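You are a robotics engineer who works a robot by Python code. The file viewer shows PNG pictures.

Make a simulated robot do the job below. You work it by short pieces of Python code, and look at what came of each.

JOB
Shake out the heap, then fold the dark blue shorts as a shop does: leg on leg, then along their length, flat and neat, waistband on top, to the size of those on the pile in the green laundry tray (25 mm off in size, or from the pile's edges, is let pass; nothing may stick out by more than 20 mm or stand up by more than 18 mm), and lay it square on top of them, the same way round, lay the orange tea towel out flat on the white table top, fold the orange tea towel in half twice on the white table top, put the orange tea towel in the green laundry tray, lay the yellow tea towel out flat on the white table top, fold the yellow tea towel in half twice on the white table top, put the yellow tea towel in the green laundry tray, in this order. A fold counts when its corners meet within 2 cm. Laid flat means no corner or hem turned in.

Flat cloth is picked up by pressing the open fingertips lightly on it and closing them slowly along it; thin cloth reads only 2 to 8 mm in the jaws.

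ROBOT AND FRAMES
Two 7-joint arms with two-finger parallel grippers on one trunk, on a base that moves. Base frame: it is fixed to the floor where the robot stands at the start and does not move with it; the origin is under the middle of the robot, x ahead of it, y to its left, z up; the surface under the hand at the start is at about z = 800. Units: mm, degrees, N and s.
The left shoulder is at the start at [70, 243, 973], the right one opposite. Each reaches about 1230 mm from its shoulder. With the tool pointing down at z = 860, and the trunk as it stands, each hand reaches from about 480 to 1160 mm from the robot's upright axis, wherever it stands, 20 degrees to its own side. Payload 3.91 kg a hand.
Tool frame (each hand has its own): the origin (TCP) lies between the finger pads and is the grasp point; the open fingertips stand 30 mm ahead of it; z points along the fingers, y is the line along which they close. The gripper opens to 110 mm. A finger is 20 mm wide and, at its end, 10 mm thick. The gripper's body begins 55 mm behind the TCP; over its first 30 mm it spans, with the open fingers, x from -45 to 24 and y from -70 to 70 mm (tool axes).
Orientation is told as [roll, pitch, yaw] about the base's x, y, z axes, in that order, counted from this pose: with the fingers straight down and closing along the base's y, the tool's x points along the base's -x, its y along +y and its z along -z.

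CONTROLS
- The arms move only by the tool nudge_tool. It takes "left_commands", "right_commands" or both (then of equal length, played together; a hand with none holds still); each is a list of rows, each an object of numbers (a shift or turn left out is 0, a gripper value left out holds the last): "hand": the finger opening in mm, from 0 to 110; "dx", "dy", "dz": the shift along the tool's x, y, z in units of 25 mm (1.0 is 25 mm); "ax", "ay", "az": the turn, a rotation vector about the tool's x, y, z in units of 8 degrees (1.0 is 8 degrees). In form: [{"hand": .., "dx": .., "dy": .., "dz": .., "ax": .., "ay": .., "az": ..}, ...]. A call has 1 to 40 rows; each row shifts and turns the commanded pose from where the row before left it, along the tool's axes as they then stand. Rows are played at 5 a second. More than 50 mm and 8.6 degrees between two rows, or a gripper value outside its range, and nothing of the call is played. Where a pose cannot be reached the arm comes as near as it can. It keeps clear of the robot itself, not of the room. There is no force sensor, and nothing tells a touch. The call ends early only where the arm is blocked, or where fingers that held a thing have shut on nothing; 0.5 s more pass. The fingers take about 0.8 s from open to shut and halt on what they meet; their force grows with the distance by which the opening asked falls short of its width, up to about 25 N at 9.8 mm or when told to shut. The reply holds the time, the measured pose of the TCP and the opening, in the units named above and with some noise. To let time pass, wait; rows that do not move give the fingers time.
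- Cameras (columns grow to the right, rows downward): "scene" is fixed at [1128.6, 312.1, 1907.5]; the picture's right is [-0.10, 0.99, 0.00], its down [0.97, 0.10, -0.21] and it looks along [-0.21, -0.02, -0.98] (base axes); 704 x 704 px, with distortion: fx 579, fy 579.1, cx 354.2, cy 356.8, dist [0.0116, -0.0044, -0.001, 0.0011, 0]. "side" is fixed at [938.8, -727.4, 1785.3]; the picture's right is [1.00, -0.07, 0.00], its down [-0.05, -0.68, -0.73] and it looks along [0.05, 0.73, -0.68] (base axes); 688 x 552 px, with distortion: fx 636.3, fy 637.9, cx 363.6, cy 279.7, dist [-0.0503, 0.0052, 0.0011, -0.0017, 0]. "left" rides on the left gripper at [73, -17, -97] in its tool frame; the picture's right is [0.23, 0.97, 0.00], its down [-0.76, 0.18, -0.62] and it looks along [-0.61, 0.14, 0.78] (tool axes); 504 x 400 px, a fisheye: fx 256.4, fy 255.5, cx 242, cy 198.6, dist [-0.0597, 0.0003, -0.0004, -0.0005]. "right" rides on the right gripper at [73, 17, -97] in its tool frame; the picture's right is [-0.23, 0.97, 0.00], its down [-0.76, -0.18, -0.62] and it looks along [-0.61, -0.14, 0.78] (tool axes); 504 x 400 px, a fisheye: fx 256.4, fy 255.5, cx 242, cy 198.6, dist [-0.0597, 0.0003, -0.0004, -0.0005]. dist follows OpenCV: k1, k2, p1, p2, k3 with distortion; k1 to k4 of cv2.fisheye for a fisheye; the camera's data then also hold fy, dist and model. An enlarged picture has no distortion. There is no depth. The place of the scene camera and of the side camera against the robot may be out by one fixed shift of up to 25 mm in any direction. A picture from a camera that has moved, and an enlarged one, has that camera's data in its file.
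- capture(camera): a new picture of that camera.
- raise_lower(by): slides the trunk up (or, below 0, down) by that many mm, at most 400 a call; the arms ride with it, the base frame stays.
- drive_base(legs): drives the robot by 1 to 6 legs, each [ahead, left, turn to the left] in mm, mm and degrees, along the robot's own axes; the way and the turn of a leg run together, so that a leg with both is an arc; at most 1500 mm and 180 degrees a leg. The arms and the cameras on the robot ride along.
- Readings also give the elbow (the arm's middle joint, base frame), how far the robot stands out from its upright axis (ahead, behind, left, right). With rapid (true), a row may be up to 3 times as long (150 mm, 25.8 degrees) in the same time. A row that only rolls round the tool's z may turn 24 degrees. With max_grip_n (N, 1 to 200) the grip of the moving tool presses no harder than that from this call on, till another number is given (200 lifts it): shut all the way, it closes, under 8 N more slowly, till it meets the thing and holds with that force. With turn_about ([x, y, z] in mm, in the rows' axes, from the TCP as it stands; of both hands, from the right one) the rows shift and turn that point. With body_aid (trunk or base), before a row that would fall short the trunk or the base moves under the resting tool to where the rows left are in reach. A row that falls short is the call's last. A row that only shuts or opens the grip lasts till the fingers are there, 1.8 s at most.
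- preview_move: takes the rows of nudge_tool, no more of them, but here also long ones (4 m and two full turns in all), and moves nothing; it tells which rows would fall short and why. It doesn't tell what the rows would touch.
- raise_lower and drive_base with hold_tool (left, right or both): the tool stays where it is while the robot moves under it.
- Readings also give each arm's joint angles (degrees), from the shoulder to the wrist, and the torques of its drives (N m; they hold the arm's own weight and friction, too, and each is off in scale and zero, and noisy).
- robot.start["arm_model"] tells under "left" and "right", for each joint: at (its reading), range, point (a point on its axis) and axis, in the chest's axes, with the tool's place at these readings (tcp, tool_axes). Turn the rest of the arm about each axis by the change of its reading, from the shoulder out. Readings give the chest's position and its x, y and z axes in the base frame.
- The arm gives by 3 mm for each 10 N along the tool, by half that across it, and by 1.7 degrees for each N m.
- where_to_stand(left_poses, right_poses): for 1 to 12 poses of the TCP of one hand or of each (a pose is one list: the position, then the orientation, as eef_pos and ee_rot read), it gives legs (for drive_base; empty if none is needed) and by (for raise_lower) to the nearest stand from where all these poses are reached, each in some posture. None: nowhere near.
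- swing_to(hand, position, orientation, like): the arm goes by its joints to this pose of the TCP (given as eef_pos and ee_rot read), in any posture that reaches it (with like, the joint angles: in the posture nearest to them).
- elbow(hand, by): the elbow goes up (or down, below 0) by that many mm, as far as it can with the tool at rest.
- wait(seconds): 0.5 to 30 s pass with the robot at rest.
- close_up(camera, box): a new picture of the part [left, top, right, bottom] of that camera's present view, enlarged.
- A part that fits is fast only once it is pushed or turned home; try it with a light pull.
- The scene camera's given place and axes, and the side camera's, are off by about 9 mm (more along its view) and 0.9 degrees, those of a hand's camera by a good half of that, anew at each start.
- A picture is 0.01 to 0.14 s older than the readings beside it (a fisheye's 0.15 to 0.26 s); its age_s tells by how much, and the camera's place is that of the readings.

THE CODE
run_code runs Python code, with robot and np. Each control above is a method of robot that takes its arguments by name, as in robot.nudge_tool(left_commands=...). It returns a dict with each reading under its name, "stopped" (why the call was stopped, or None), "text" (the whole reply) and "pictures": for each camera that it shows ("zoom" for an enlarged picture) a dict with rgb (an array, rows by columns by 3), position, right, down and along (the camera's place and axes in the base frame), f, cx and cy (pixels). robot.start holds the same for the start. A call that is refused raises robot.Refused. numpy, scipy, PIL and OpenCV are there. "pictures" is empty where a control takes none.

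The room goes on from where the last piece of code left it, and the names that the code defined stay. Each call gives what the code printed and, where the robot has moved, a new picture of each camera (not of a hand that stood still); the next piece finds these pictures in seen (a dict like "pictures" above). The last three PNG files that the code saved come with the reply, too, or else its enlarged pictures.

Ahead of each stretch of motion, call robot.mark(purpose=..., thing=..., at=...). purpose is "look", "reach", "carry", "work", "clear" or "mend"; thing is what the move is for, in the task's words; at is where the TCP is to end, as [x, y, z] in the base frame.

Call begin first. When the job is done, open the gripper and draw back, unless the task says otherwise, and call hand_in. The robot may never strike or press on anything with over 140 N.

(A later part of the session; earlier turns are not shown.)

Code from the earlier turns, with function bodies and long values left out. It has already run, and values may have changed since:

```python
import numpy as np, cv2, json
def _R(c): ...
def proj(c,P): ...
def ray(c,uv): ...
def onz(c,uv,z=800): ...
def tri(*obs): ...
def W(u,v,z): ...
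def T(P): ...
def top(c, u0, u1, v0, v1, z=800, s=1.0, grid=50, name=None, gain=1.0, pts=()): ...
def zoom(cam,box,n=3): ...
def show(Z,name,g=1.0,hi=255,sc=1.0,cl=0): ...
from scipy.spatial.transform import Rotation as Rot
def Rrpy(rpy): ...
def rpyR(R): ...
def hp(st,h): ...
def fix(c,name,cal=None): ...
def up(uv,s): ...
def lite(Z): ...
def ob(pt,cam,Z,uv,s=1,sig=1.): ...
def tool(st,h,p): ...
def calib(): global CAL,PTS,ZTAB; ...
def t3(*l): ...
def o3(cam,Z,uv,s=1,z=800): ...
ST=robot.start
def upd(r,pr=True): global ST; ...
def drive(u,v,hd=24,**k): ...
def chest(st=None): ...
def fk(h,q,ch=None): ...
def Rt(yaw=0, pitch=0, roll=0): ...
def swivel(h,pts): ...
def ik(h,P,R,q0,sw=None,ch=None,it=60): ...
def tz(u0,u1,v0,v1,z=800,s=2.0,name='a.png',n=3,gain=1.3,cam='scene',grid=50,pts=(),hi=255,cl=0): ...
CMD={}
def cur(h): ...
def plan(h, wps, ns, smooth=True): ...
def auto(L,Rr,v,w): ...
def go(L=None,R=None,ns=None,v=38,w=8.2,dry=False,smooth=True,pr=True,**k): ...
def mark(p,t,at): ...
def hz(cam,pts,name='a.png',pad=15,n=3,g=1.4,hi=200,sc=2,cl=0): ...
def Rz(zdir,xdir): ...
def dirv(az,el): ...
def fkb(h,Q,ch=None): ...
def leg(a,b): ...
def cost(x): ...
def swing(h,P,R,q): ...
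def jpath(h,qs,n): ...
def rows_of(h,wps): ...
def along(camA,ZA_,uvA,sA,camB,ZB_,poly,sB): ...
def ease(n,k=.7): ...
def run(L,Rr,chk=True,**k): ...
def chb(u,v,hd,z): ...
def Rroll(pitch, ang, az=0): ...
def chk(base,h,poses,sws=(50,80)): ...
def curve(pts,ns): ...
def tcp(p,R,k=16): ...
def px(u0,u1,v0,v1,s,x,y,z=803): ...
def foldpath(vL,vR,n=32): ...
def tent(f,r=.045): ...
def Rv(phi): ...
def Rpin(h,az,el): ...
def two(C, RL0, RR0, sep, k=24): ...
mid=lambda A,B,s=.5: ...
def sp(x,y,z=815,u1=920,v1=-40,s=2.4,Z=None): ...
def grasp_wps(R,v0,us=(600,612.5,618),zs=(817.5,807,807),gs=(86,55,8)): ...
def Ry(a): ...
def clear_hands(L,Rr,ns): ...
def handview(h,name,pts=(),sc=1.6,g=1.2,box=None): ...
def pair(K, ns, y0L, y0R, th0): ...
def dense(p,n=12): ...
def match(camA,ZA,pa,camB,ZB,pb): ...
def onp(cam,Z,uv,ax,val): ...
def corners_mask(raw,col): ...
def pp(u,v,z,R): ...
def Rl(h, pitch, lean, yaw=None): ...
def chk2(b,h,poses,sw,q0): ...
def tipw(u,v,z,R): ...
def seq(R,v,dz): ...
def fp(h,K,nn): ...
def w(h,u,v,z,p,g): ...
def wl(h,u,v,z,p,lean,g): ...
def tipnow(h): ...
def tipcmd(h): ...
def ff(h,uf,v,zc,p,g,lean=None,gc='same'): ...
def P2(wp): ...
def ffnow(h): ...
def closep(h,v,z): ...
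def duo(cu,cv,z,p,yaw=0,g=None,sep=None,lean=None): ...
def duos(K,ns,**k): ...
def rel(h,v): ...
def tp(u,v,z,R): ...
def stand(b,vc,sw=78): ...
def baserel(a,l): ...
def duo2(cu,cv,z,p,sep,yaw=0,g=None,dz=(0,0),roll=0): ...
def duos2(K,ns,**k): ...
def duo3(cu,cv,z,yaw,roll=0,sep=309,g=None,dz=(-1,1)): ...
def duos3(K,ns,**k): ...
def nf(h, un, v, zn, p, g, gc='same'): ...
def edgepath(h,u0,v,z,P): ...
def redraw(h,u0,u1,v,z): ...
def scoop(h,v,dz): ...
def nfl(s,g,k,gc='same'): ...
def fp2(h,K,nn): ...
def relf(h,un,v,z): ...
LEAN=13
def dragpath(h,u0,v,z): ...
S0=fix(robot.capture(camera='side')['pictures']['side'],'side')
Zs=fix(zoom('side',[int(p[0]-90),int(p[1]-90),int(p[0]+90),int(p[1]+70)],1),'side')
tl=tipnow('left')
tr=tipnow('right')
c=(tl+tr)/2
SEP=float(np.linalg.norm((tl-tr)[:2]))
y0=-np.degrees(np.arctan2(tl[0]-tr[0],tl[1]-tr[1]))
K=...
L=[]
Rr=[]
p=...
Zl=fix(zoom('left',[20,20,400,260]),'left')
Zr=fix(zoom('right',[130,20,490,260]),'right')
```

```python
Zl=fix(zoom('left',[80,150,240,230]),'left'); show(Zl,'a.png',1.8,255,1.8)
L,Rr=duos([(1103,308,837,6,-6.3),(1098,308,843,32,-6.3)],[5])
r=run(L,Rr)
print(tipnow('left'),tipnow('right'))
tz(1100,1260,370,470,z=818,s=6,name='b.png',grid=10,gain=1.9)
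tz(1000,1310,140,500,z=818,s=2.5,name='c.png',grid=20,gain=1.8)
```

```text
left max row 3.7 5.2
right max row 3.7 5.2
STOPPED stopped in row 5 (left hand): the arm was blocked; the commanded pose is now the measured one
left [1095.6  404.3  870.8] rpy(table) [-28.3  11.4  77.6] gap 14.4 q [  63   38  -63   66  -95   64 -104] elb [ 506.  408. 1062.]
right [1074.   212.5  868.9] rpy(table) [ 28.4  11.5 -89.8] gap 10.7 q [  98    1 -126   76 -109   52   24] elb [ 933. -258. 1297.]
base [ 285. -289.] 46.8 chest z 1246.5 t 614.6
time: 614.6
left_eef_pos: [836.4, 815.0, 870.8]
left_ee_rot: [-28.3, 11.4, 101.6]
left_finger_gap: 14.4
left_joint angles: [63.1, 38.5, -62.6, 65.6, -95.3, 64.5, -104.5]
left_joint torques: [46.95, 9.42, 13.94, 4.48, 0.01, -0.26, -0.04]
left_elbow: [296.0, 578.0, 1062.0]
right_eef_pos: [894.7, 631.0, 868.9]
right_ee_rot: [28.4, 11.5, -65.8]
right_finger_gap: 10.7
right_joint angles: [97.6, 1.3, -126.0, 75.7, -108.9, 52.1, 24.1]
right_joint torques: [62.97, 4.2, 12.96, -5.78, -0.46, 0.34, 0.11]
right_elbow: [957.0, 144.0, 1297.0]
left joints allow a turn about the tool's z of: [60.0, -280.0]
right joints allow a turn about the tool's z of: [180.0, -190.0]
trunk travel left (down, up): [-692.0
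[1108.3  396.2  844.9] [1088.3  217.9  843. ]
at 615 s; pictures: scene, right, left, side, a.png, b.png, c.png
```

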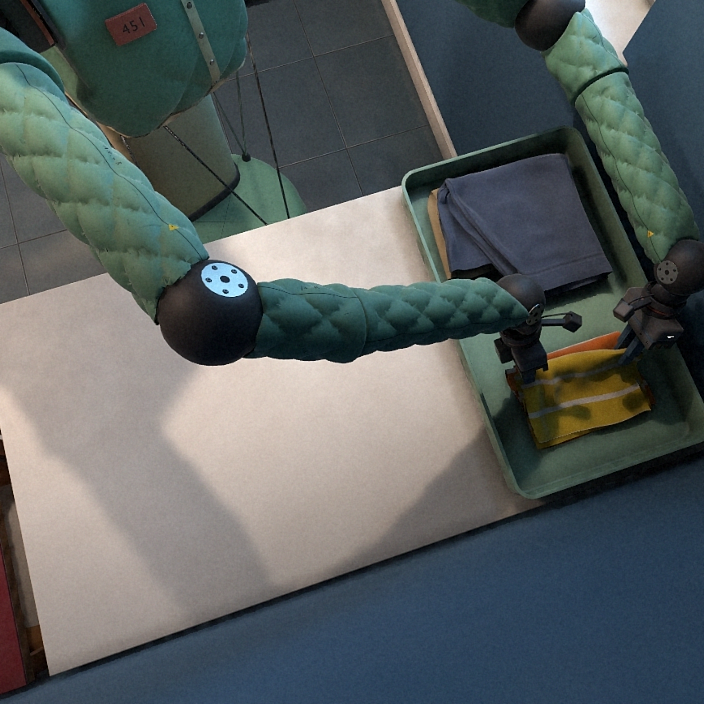

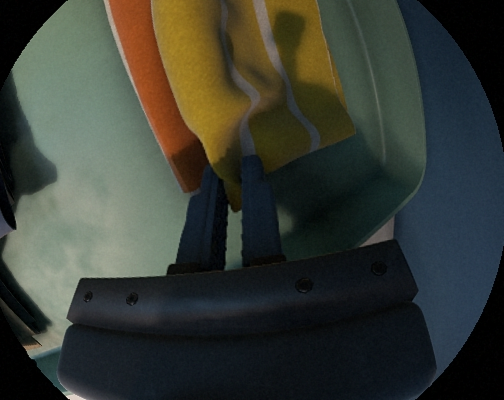

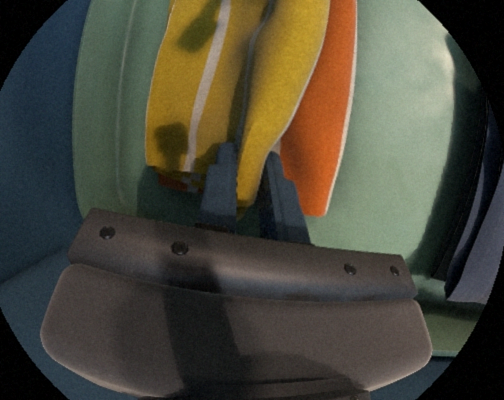

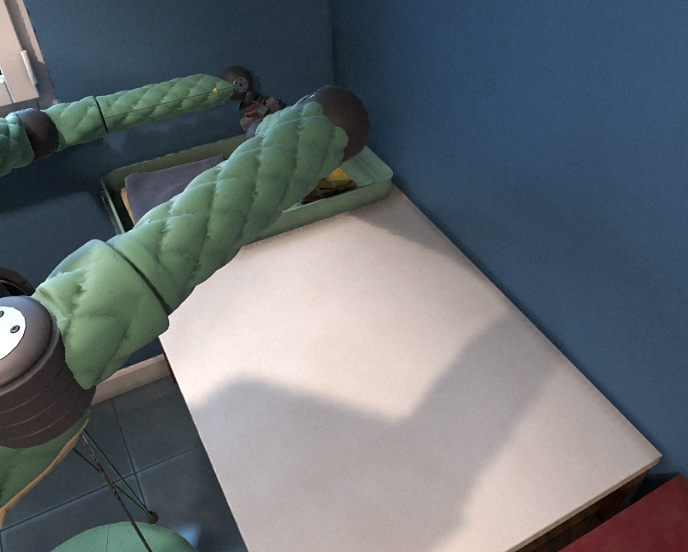

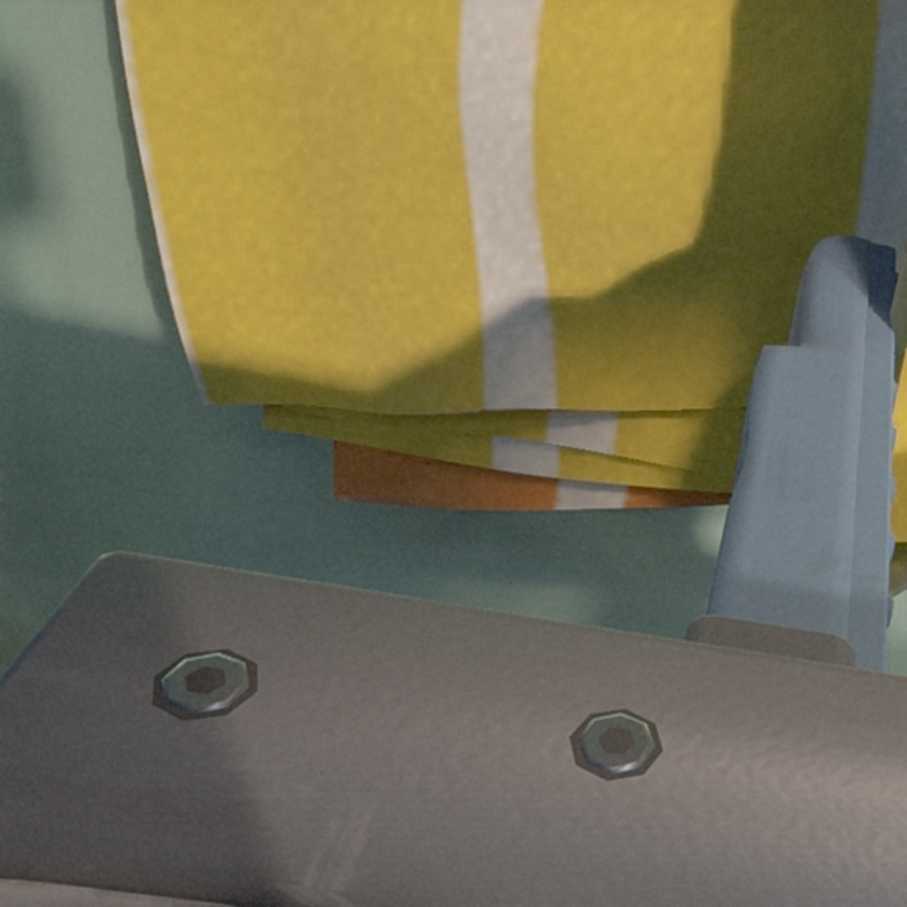

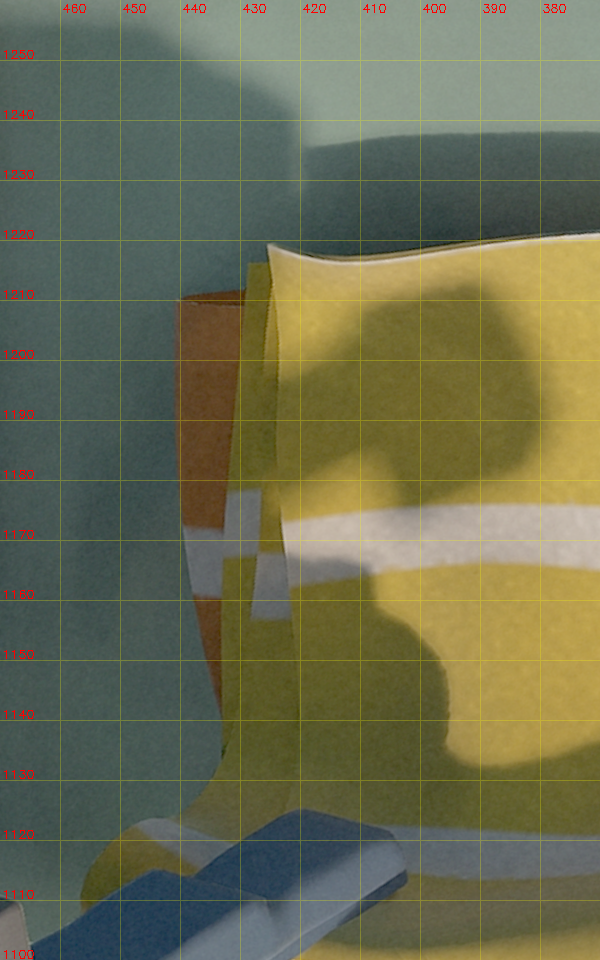

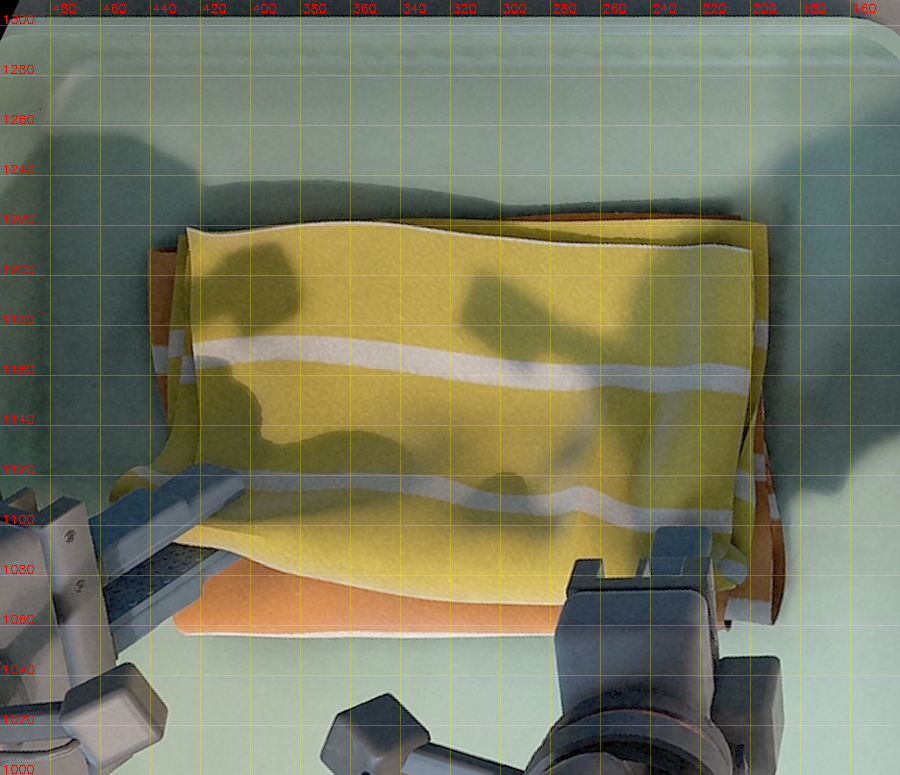

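```python
print(ST['text'][700:1500])
Zs=fix(zoom('side',[0,60,130,170]),'side'); show(Zs,'a.png',1.2,255,1.3)
Zc=fix(zoom('scene',[480,0,704,200]),'scene'); show(Zc,'b.png',1.3,255,1.3)
Zc=fix(zoom('scene',[560,220,704,380]),'scene'); show(Zc,'c.png',1.8,255,1.3)
chk2((285,-289,22.8,1247),'left',[P2(duo(1098,308,843,32,-6.3)[0])],115,ST['left_joint angles'])
print(swivel('left',fk('left',np.array(ST['left_joint angles']),chb(285,-289,22.8,1247))[2]))
```

```text
, 248.0]
robot x, y, heading: [377.8, -147.6, 46.8]
stands out: [1060.0, 270.0, 650.0, 320.0]
chest position: [383.7, -133.4, 1246.5]
chest axes: [[0.6845, 0.7289, -0.0114], [-0.7289, 0.6846, -0.0023], [0.0061, 0.0099, 0.9999]]
stopped in row 5 (left hand): the arm was blocked; the commanded pose is now the measured one
  left 115 [58, 37, -55, 64, -98, 63, -109] e0.00 elb[504, 392, 1032]
109.348215920404
at 615 s; pictures: a.png, b.png, c.png
```

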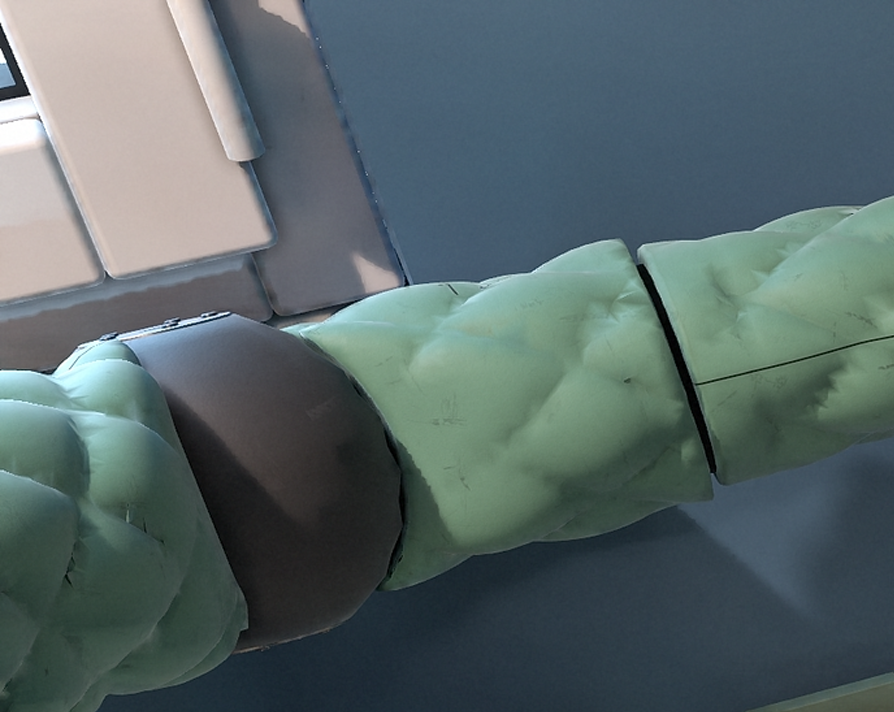

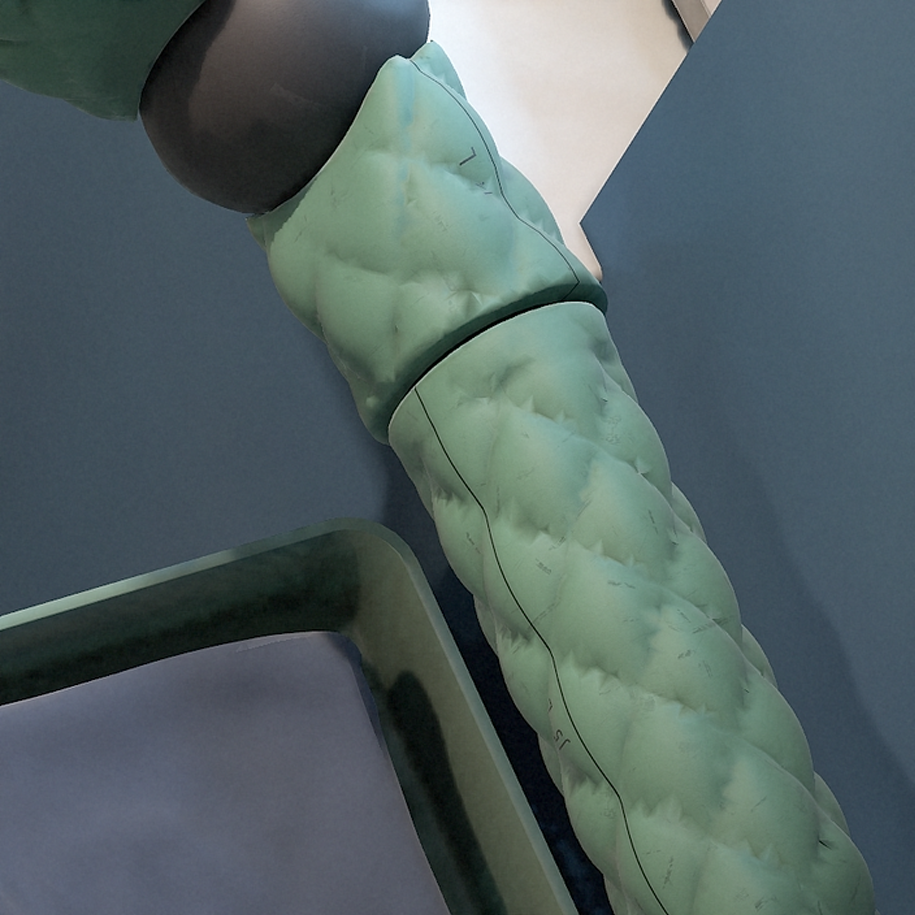

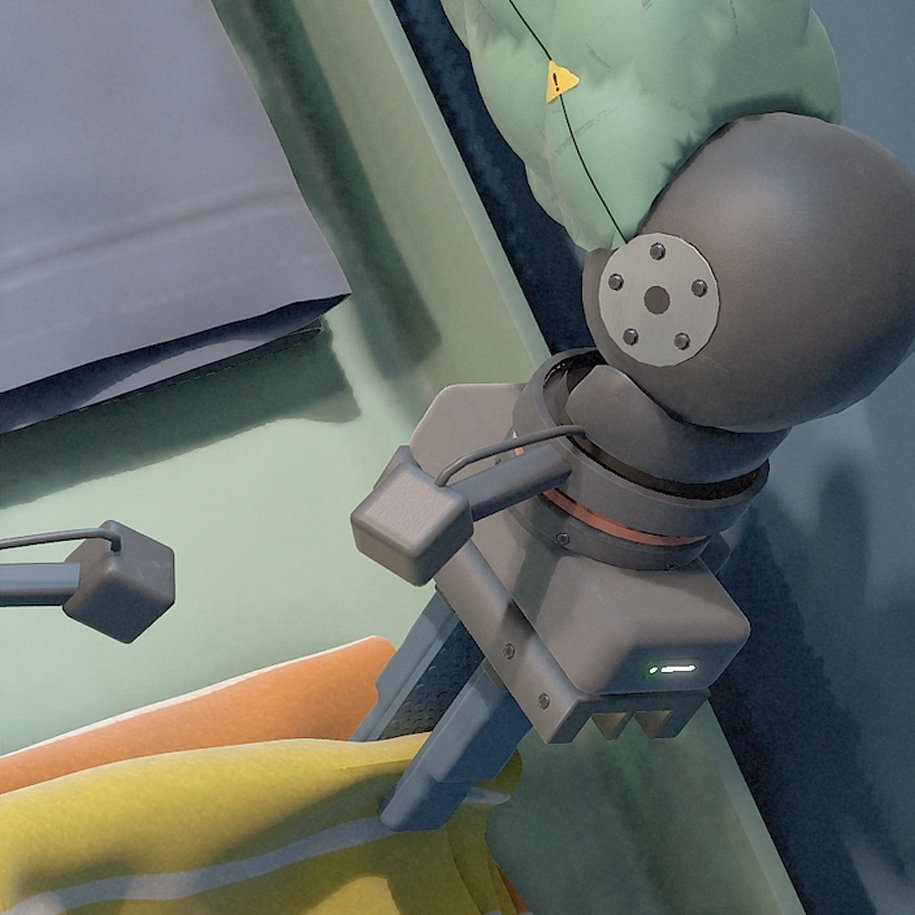

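```python
mark('mend','yellow tea towel',(1096,404,871))
r=upd(robot.elbow(hand='left',by=110)); CMD.clear()
print(ST['left_joint torques'],ffnow('left'),ffnow('right'))
def relp(h,uf,v,z,K):
    out=[]
    Q=Rot.from_euler('z',-6.3,degrees=True).as_matrix()
    for dz,p,g in K:
        P,R,g_=ff(h,uf,v,z+dz,p,g); piv=np.array([uf,v,0]); out.append((piv+Q@(P-piv),Q@R,g_))
    return out
fl=ffnow('left'); fr=ffnow('right')
L=relp('left',fl[0]-1,396.5,fl[2],[(2,28,20),(4,25,27),(4,20,35),(3,15,43),(2,10,51),(1,6,58),(1,4,64)])
Rr=relp('right',fr[0]+1,217.5,fr[2],[(2,28,17),(4,25,23),(5,20,29),(4,15,35),(3,10,41),(2,6,46),(2,4,51)])
print(L[0][0].round(1),T(hp(ST,'left')[0]).round(1),Rr[0][0].round(1),T(hp(ST,'right')[0]).round(1))
chk2((285,-289,22.8,1247),'left',[P2(L[i]) for i in(0,3,6)],swivel('left',fk('left',np.array(ST['left_joint angles']),chb(285,-289,22.8,1247))[2]),ST['left_joint angles'])
```

```text
left [1095.5  403.6  870. ] rpy(table) [-28.3  11.4  77.6] gap 14.4 q [  80   41  -96   66  -73   50 -106] elb [ 520.  431. 1172.]
right [1074.   212.9  868.8] rpy(table) [ 28.4  11.5 -89.8] gap 10.7 q [  98    1 -126   76 -109   52   24] elb [ 934. -258. 1298.]
base [ 285. -289.] 46.8 chest z 1247.4 t 616.2
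[53.14, 1.96, 15.39, -0.62, -0.04, -0.12, -0.01] [1116.7  404.3  845.5] [1093.   207.9  843.4]
[1093.   405.8  870.6] [1095.5  403.6  870. ] [1071.1  213.2  869.2] [1074.   212.9  868.8]
  left 83.16830206634337 [79, 40, -96, 62, -71, 50, -109] e0.00 elb[529, 422, 1163] | [80, 36, -96, 57, -73, 64, -105] e0.00 elb[561, 403, 1170] | [81, 32, -96, 51, -75, 76, -104] e0.00 elb[591, 381, 1172]
at 616 s; pictures: scene, side
```

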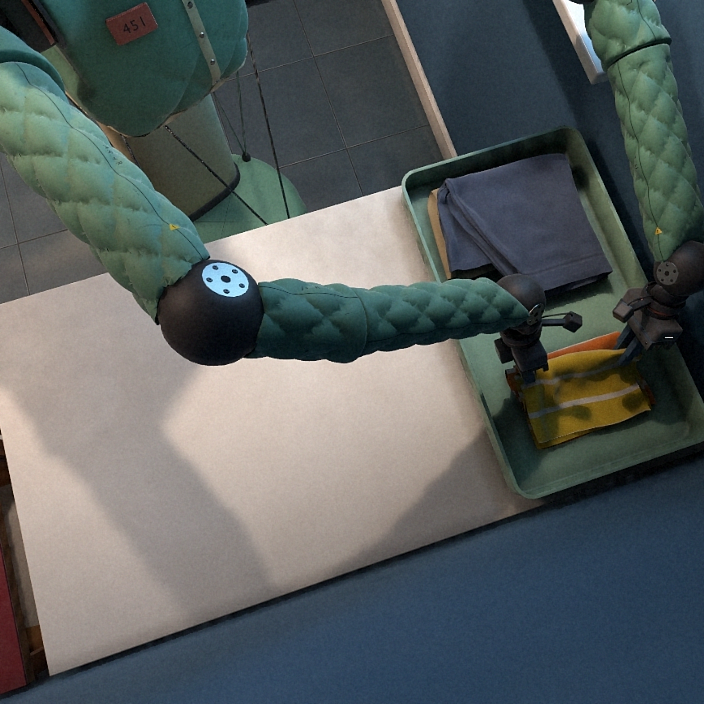

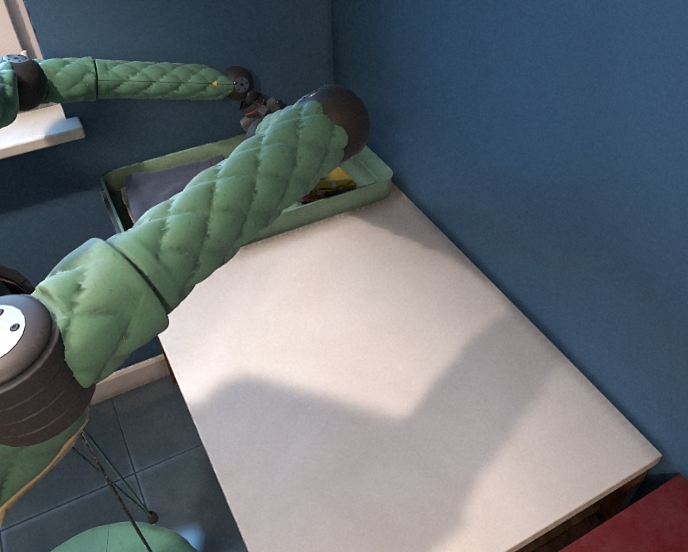

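```python
import inspect
print(len(L),len(Rr))
for a,b in zip(L,Rr):
    print(np.round(a[0],1),round(a[2],1),'|',np.round(b[0],1),round(b[2],1))
print(tipnow('left'),tipnow('right'))
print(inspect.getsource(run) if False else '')
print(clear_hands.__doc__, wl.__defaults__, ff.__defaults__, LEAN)
```

```text
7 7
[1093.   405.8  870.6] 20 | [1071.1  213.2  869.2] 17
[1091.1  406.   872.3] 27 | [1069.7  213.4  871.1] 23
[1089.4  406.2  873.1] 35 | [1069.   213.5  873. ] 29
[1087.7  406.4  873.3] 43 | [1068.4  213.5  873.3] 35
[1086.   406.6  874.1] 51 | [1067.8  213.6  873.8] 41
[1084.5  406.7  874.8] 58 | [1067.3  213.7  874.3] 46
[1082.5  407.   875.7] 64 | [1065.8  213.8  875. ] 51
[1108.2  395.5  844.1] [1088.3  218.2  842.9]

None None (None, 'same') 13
at 616 s; pictures: none, as the robot has not moved
```

```python
mark('clear','yellow tea towel',(1085,308,880))
r=run(L,Rr)
print(r['stopped'] if isinstance(r,dict) else r)
print(tipnow('left'),tipnow('right'))
```

```text
left max row 3.4 5.0
right max row 3.0 5.0
left [1083.9  405.8  875.4] rpy(table) [-4.2 13.1 82.9] gap 63.6 q [  85   34 -102   55  -72   73 -102] elb [ 581.  395. 1196.]
right [1067.3  212.8  874.4] rpy(table) [  3.8  12.9 -95.6] gap 50.7 q [  92    6 -114   69  -85   55    2] elb [ 952. -296. 1249.]
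base [ 285. -289.] 46.8 chest z 1247.4 t 618.6
None
[1085.2  398.8  846.3] [1069.9  219.2  845.2]
at 619 s; pictures: scene, right, left, side
```

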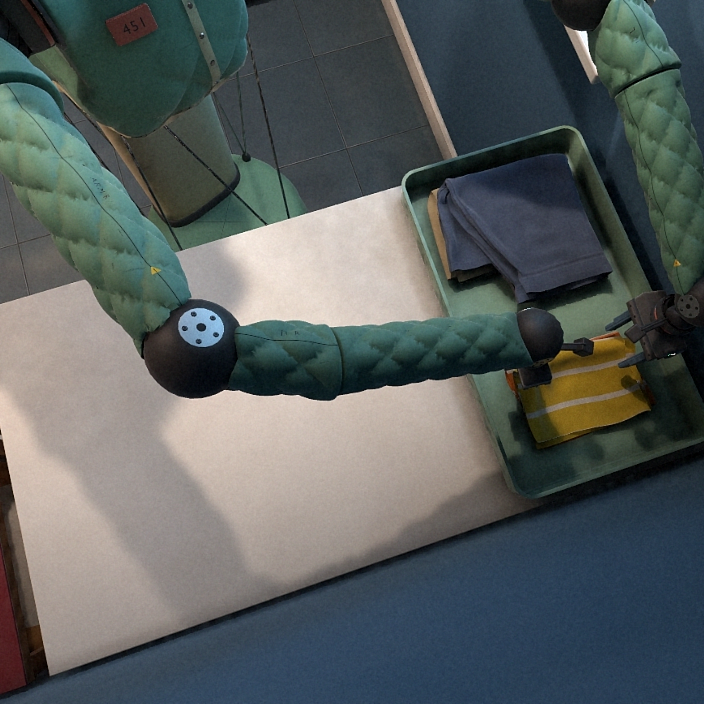

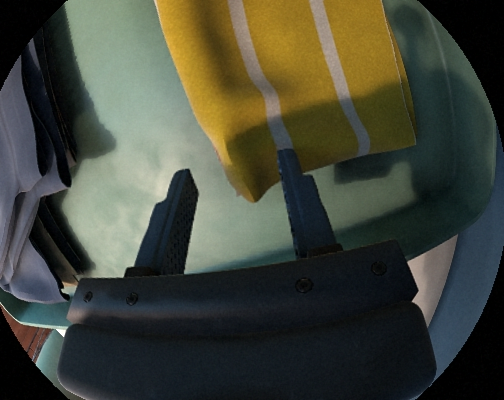

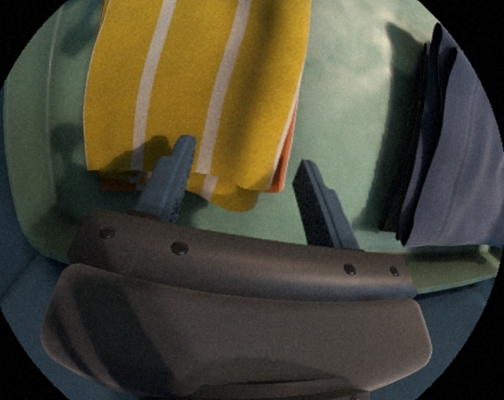

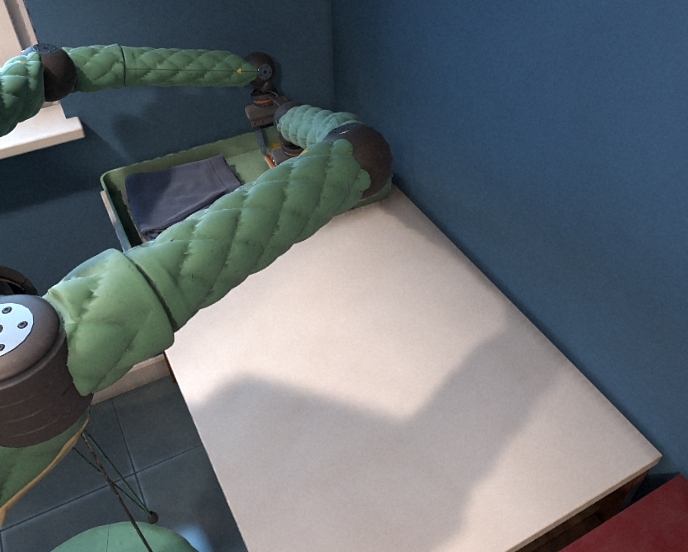

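```python
import inspect
Z=robot.close_up(camera='left',box=[70,90,330,250])['pictures']['zoom']
from PIL import Image
def sv(Z,name,g=1.0):
    a=Z['rgb'].astype(float)/255
    a=np.clip(a**0.7*g,0,1)
    Image.fromarray((a*255).astype(np.uint8)).save(name)
sv(Z,'zl.png',1.2)
Z2=robot.close_up(camera='right',box=[170,60,430,230])['pictures']['zoom']
sv(Z2,'zr.png',1.2)
```

```text
at 619 s; pictures: zl.png, zr.png
```

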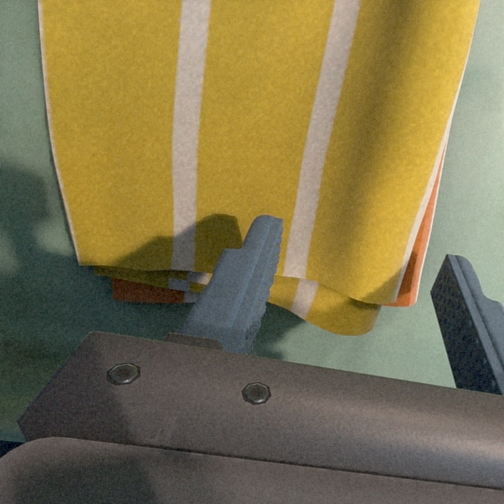

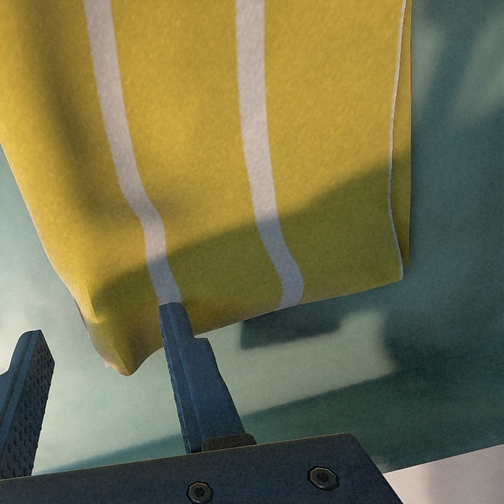

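```python
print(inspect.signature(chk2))
L=[wl('left',1082,392,895,-4,13,70), wl('left',1070,300,935,-4,13,80), wl('left',1040,60,950,-4,13,80)]
Rr=[wl('right',1068,205,895,4,13,60), wl('right',1056,100,935,4,13,80), wl('right',1020,-160,950,4,13,80)]
c=cur('left'); print(c)
for w in L+Rr: print(np.round(w[0]),np.round(w[1],2).tolist(),w[2])
```

```text
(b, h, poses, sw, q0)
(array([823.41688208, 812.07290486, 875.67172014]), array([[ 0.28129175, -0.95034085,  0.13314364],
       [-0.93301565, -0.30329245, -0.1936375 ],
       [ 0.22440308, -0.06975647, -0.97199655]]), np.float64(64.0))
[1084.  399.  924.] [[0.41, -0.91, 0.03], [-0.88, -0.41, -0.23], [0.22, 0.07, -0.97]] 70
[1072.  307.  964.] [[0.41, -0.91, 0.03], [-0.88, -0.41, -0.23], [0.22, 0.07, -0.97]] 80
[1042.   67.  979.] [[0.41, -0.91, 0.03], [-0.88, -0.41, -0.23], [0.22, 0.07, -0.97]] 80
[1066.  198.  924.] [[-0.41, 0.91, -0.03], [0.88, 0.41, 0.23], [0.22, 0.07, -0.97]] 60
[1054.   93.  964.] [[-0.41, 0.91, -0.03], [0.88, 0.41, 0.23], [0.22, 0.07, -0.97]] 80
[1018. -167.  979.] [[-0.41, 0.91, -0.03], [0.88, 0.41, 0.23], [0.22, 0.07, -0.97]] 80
at 619 s; pictures: none, as the robot has not moved
```

```python
RL=cur('left')[1]; RR=cur('right')[1]
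L=[(np.array([1083,402,925.]),RL,70),(np.array([1075,310,965.]),RL,80),(np.array([1045,60,980.]),RL,80)]
Rr=[(np.array([1066,207,925.]),RR,60),(np.array([1056,100,965.]),RR,80),(np.array([1020,-170,980.]),RR,80)]
r=go(L,Rr,ns=[3,4,8],dry=True)
print(type(r))
try:
    print(r if not isinstance(r,dict) else r.get('text'))
except Exception as e: print(e)
print(clear_hands(L,Rr,[3,4,8]))
```

```text
rows [3, 4, 8] max step 38.2
every row is in reach
<class 'NoneType'>
None
[32 32 33 35 40 44 48 52 55 58 60 63 65 67 69]
at 619 s; pictures: scene, side
```

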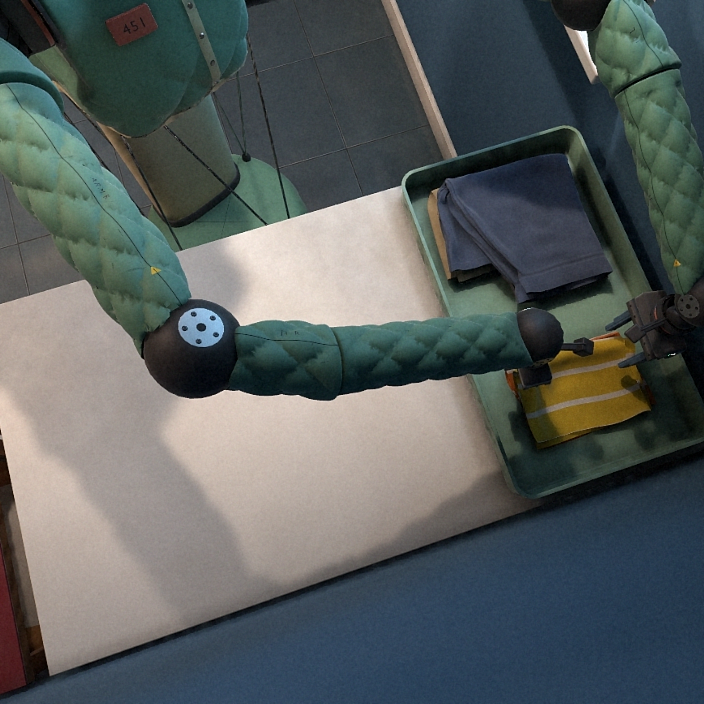

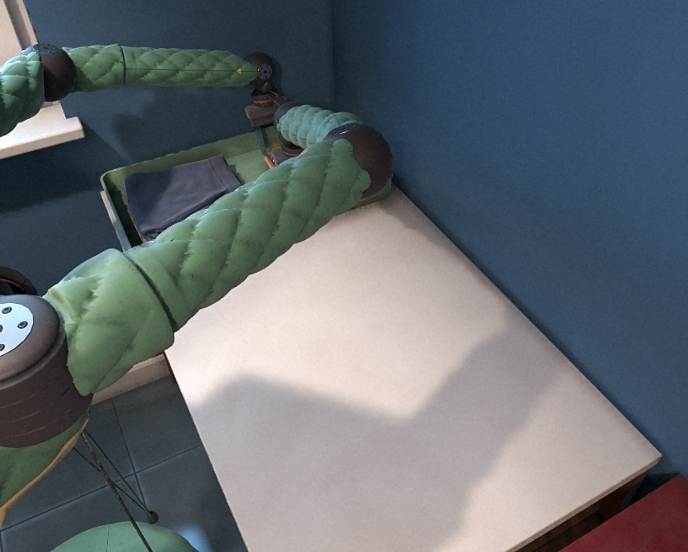

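```python
mark('clear','yellow tea towel',(1075,310,965))
r=go(L[:2],Rr[:2],ns=[3,4])
print(r['stopped'] if isinstance(r,dict) else r)
```

```text
left [1075.7  310.   964.6] rpy(table) [-4.  12.7 83. ] gap 80.7 q [  91   36 -102   71  -73   74  -88] elb [ 567.  408. 1250.]
right [1056.2   99.8  965.1] rpy(table) [  3.9  12.9 -95.6] gap 79.5 q [ 100   19 -114   89  -86   57    7] elb [ 975. -418. 1325.]
base [ 285. -289.] 46.8 chest z 1246.6 t 621.7
None
at 622 s; pictures: scene, right, left, side
```

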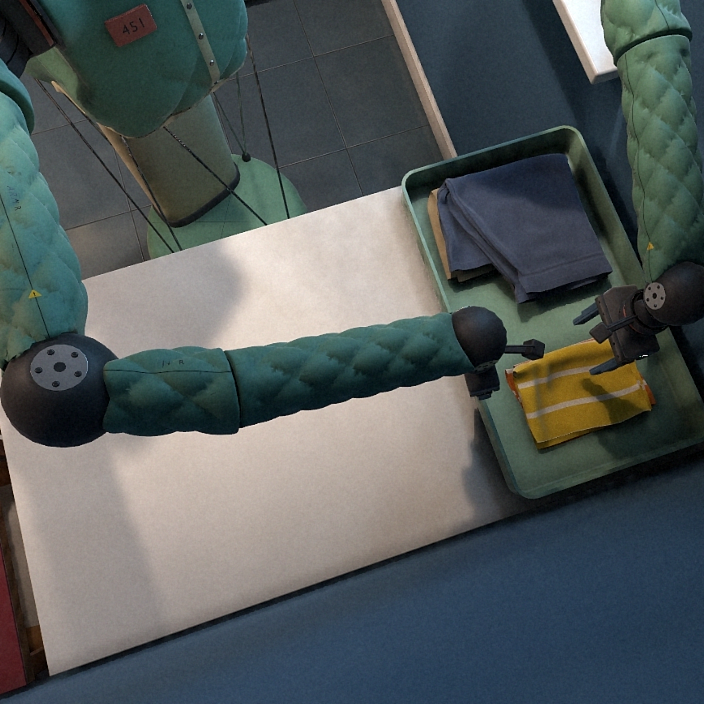

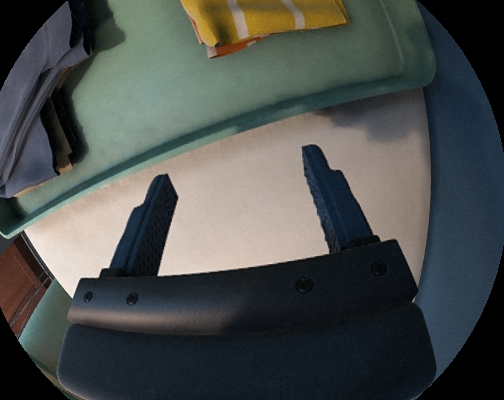

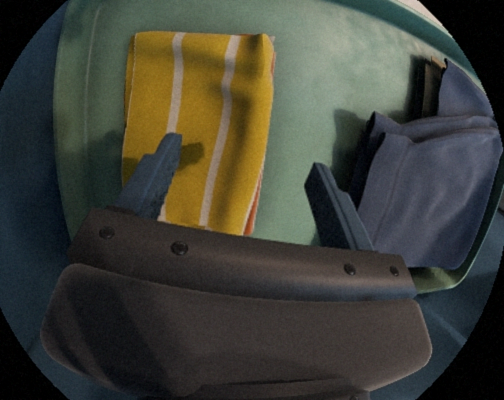

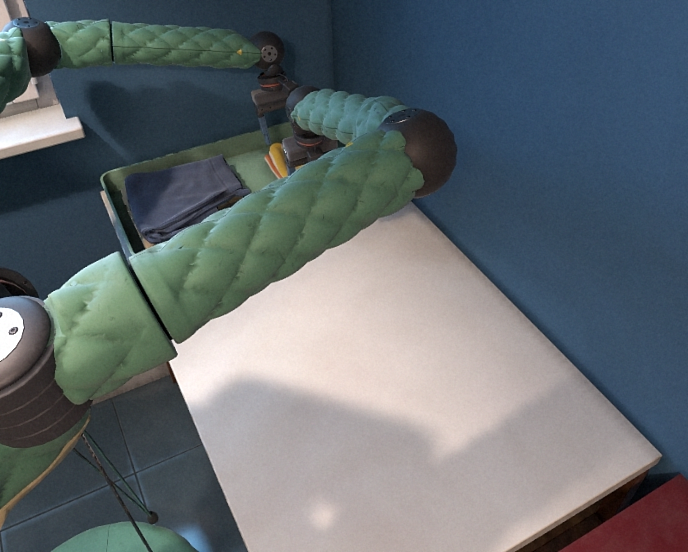

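```python
tz(1000,1310,140,500,z=822,s=3.0,name='a.png',grid=20,gain=1.5)
Z=robot.close_up(camera='left',box=[90,10,320,240])['pictures']['zoom']; sv(Z,'zl.png',1.2)
Z2=robot.close_up(camera='right',box=[160,0,370,100])['pictures']['zoom']; sv(Z2,'zr.png',1.2)
```

```text
at 622 s; pictures: a.png, zl.png, zr.png
```

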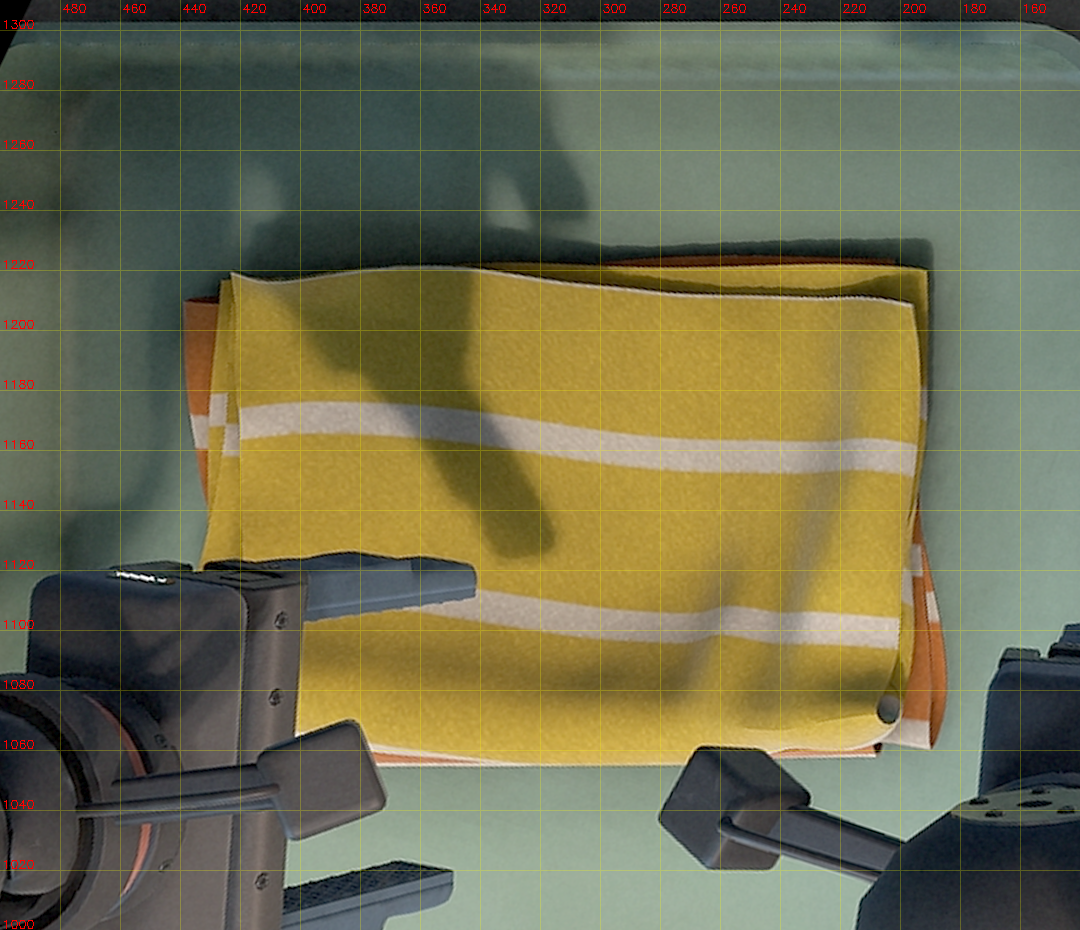

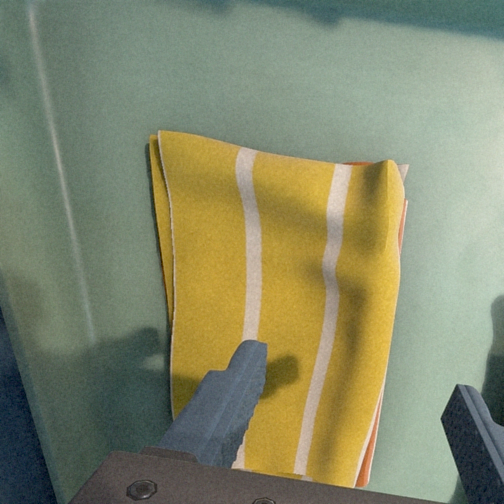

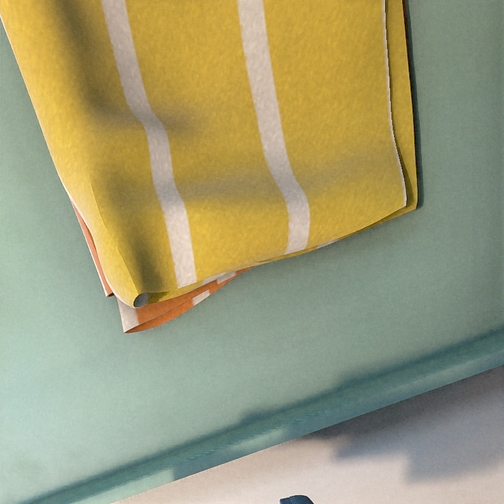

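```python
L=[(np.array([960,-20,985.]),RL,80)]
Rr=[(np.array([900,-290,985.]),RR,80)]
go(L,Rr,ns=[12],dry=True)
print(clear_hands(L,Rr,[12]))
```

```text
rows [12] max step 35.0
every row is in reach
[ 54  59  64  70  75  81  86  92  98 103 109 115]
at 622 s; pictures: scene, side
```

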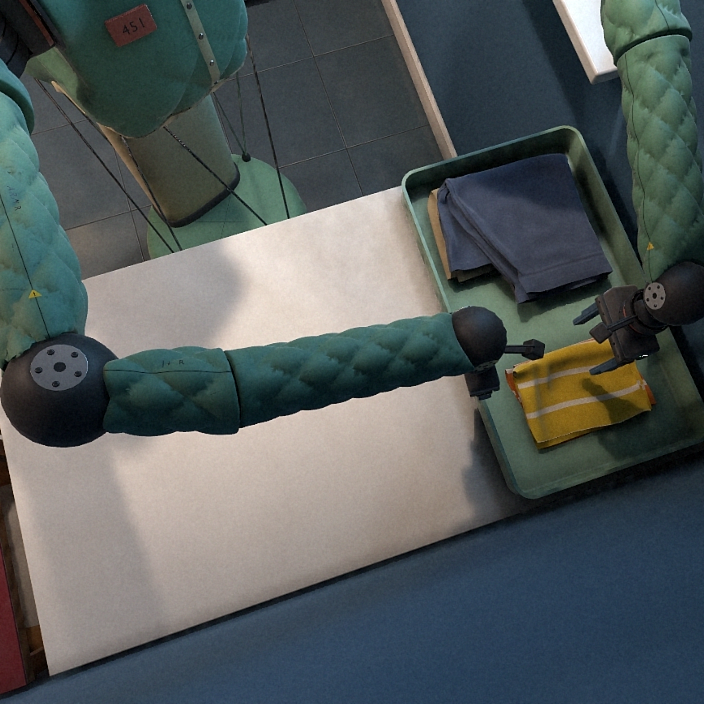

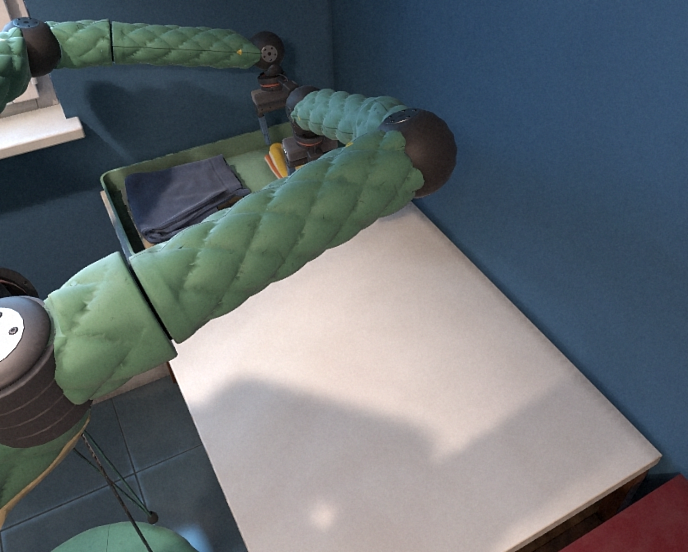

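```python
L=[(np.array([1000,-10,985.]),RL,80)]
Rr=[(np.array([960,-270,985.]),RR,80)]
mark('clear','yellow tea towel',(1000,-10,985))
r=go(L,Rr,ns=[11])
tz(620,1310,110,530,z=822,s=1.6,name='a.png',grid=50,gain=1.5)
```

```text
left [1000.   -13.5  984.8] rpy(table) [-4.1 12.6 83. ] gap 80.7 q [  96   28 -105   99  -80   66  -52] elb [ 623.  361. 1286.]
right [ 960.7 -273.2  984.8] rpy(table) [  3.9  13.  -95.6] gap 79.5 q [ 112   59 -125  128  -97   58    7] elb [ 882. -786. 1342.]
base [ 285. -289.] 46.7 chest z 1247.2 t 625.0
at 625 s; pictures: scene, right, left, side, a.png
```

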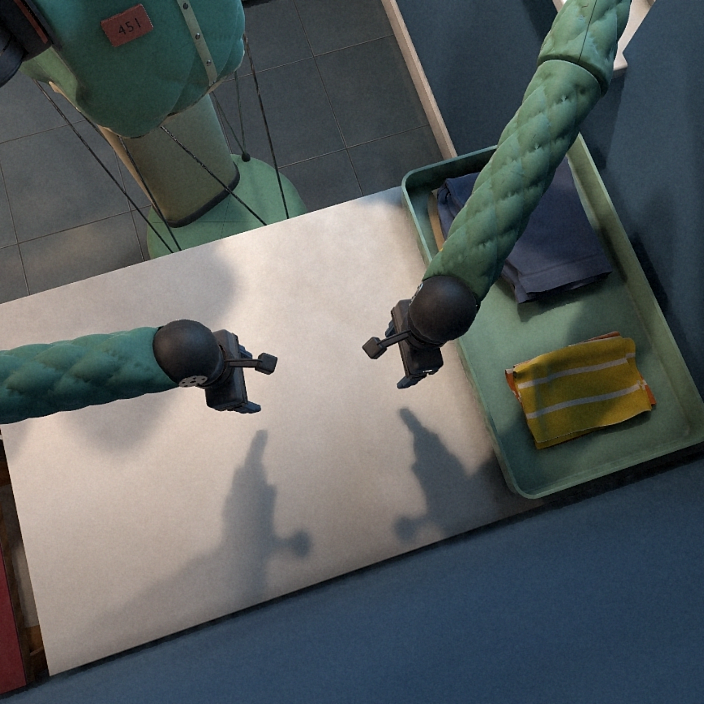

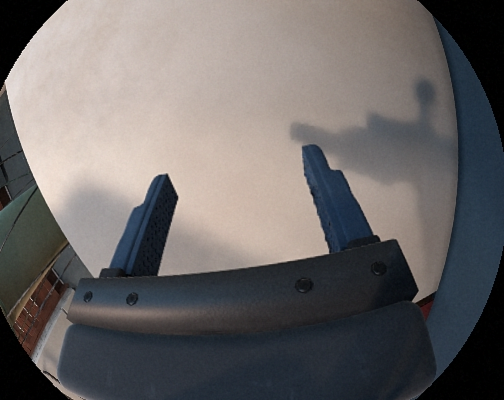

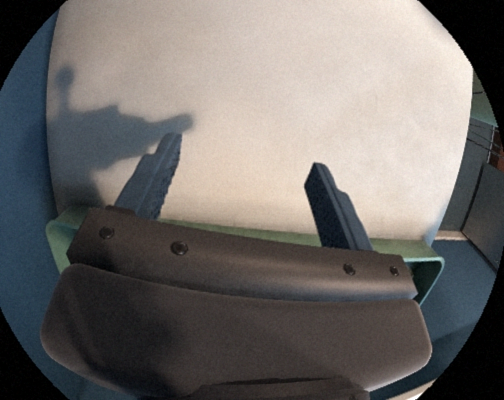

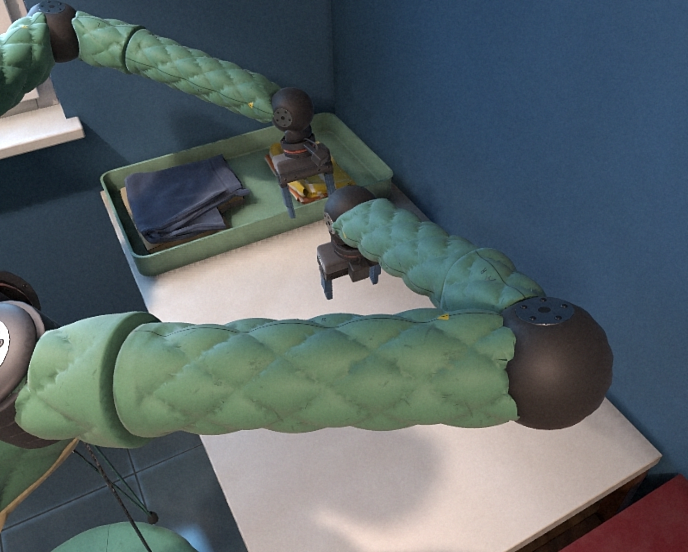

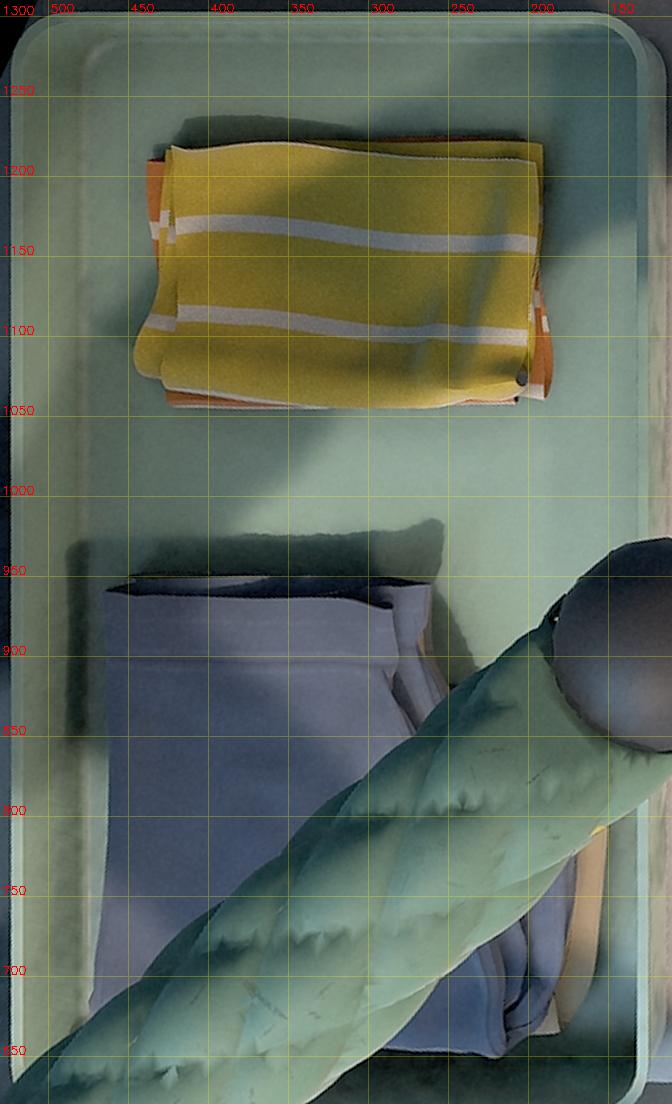

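```python
tz(1040,1250,360,470,z=822,s=5.0,name='a.png',grid=20,gain=1.9)
Z=robot.close_up(camera='side',box=[250,120,380,220])['pictures']['zoom']; sv(Z,'zs.png',1.2)
Z=robot.close_up(camera='side',box=[105,135,265,265])['pictures']['zoom']; sv(Z,'zs2.png',1.3)
```

```text
at 625 s; pictures: a.png, zs.png, zs2.png
```

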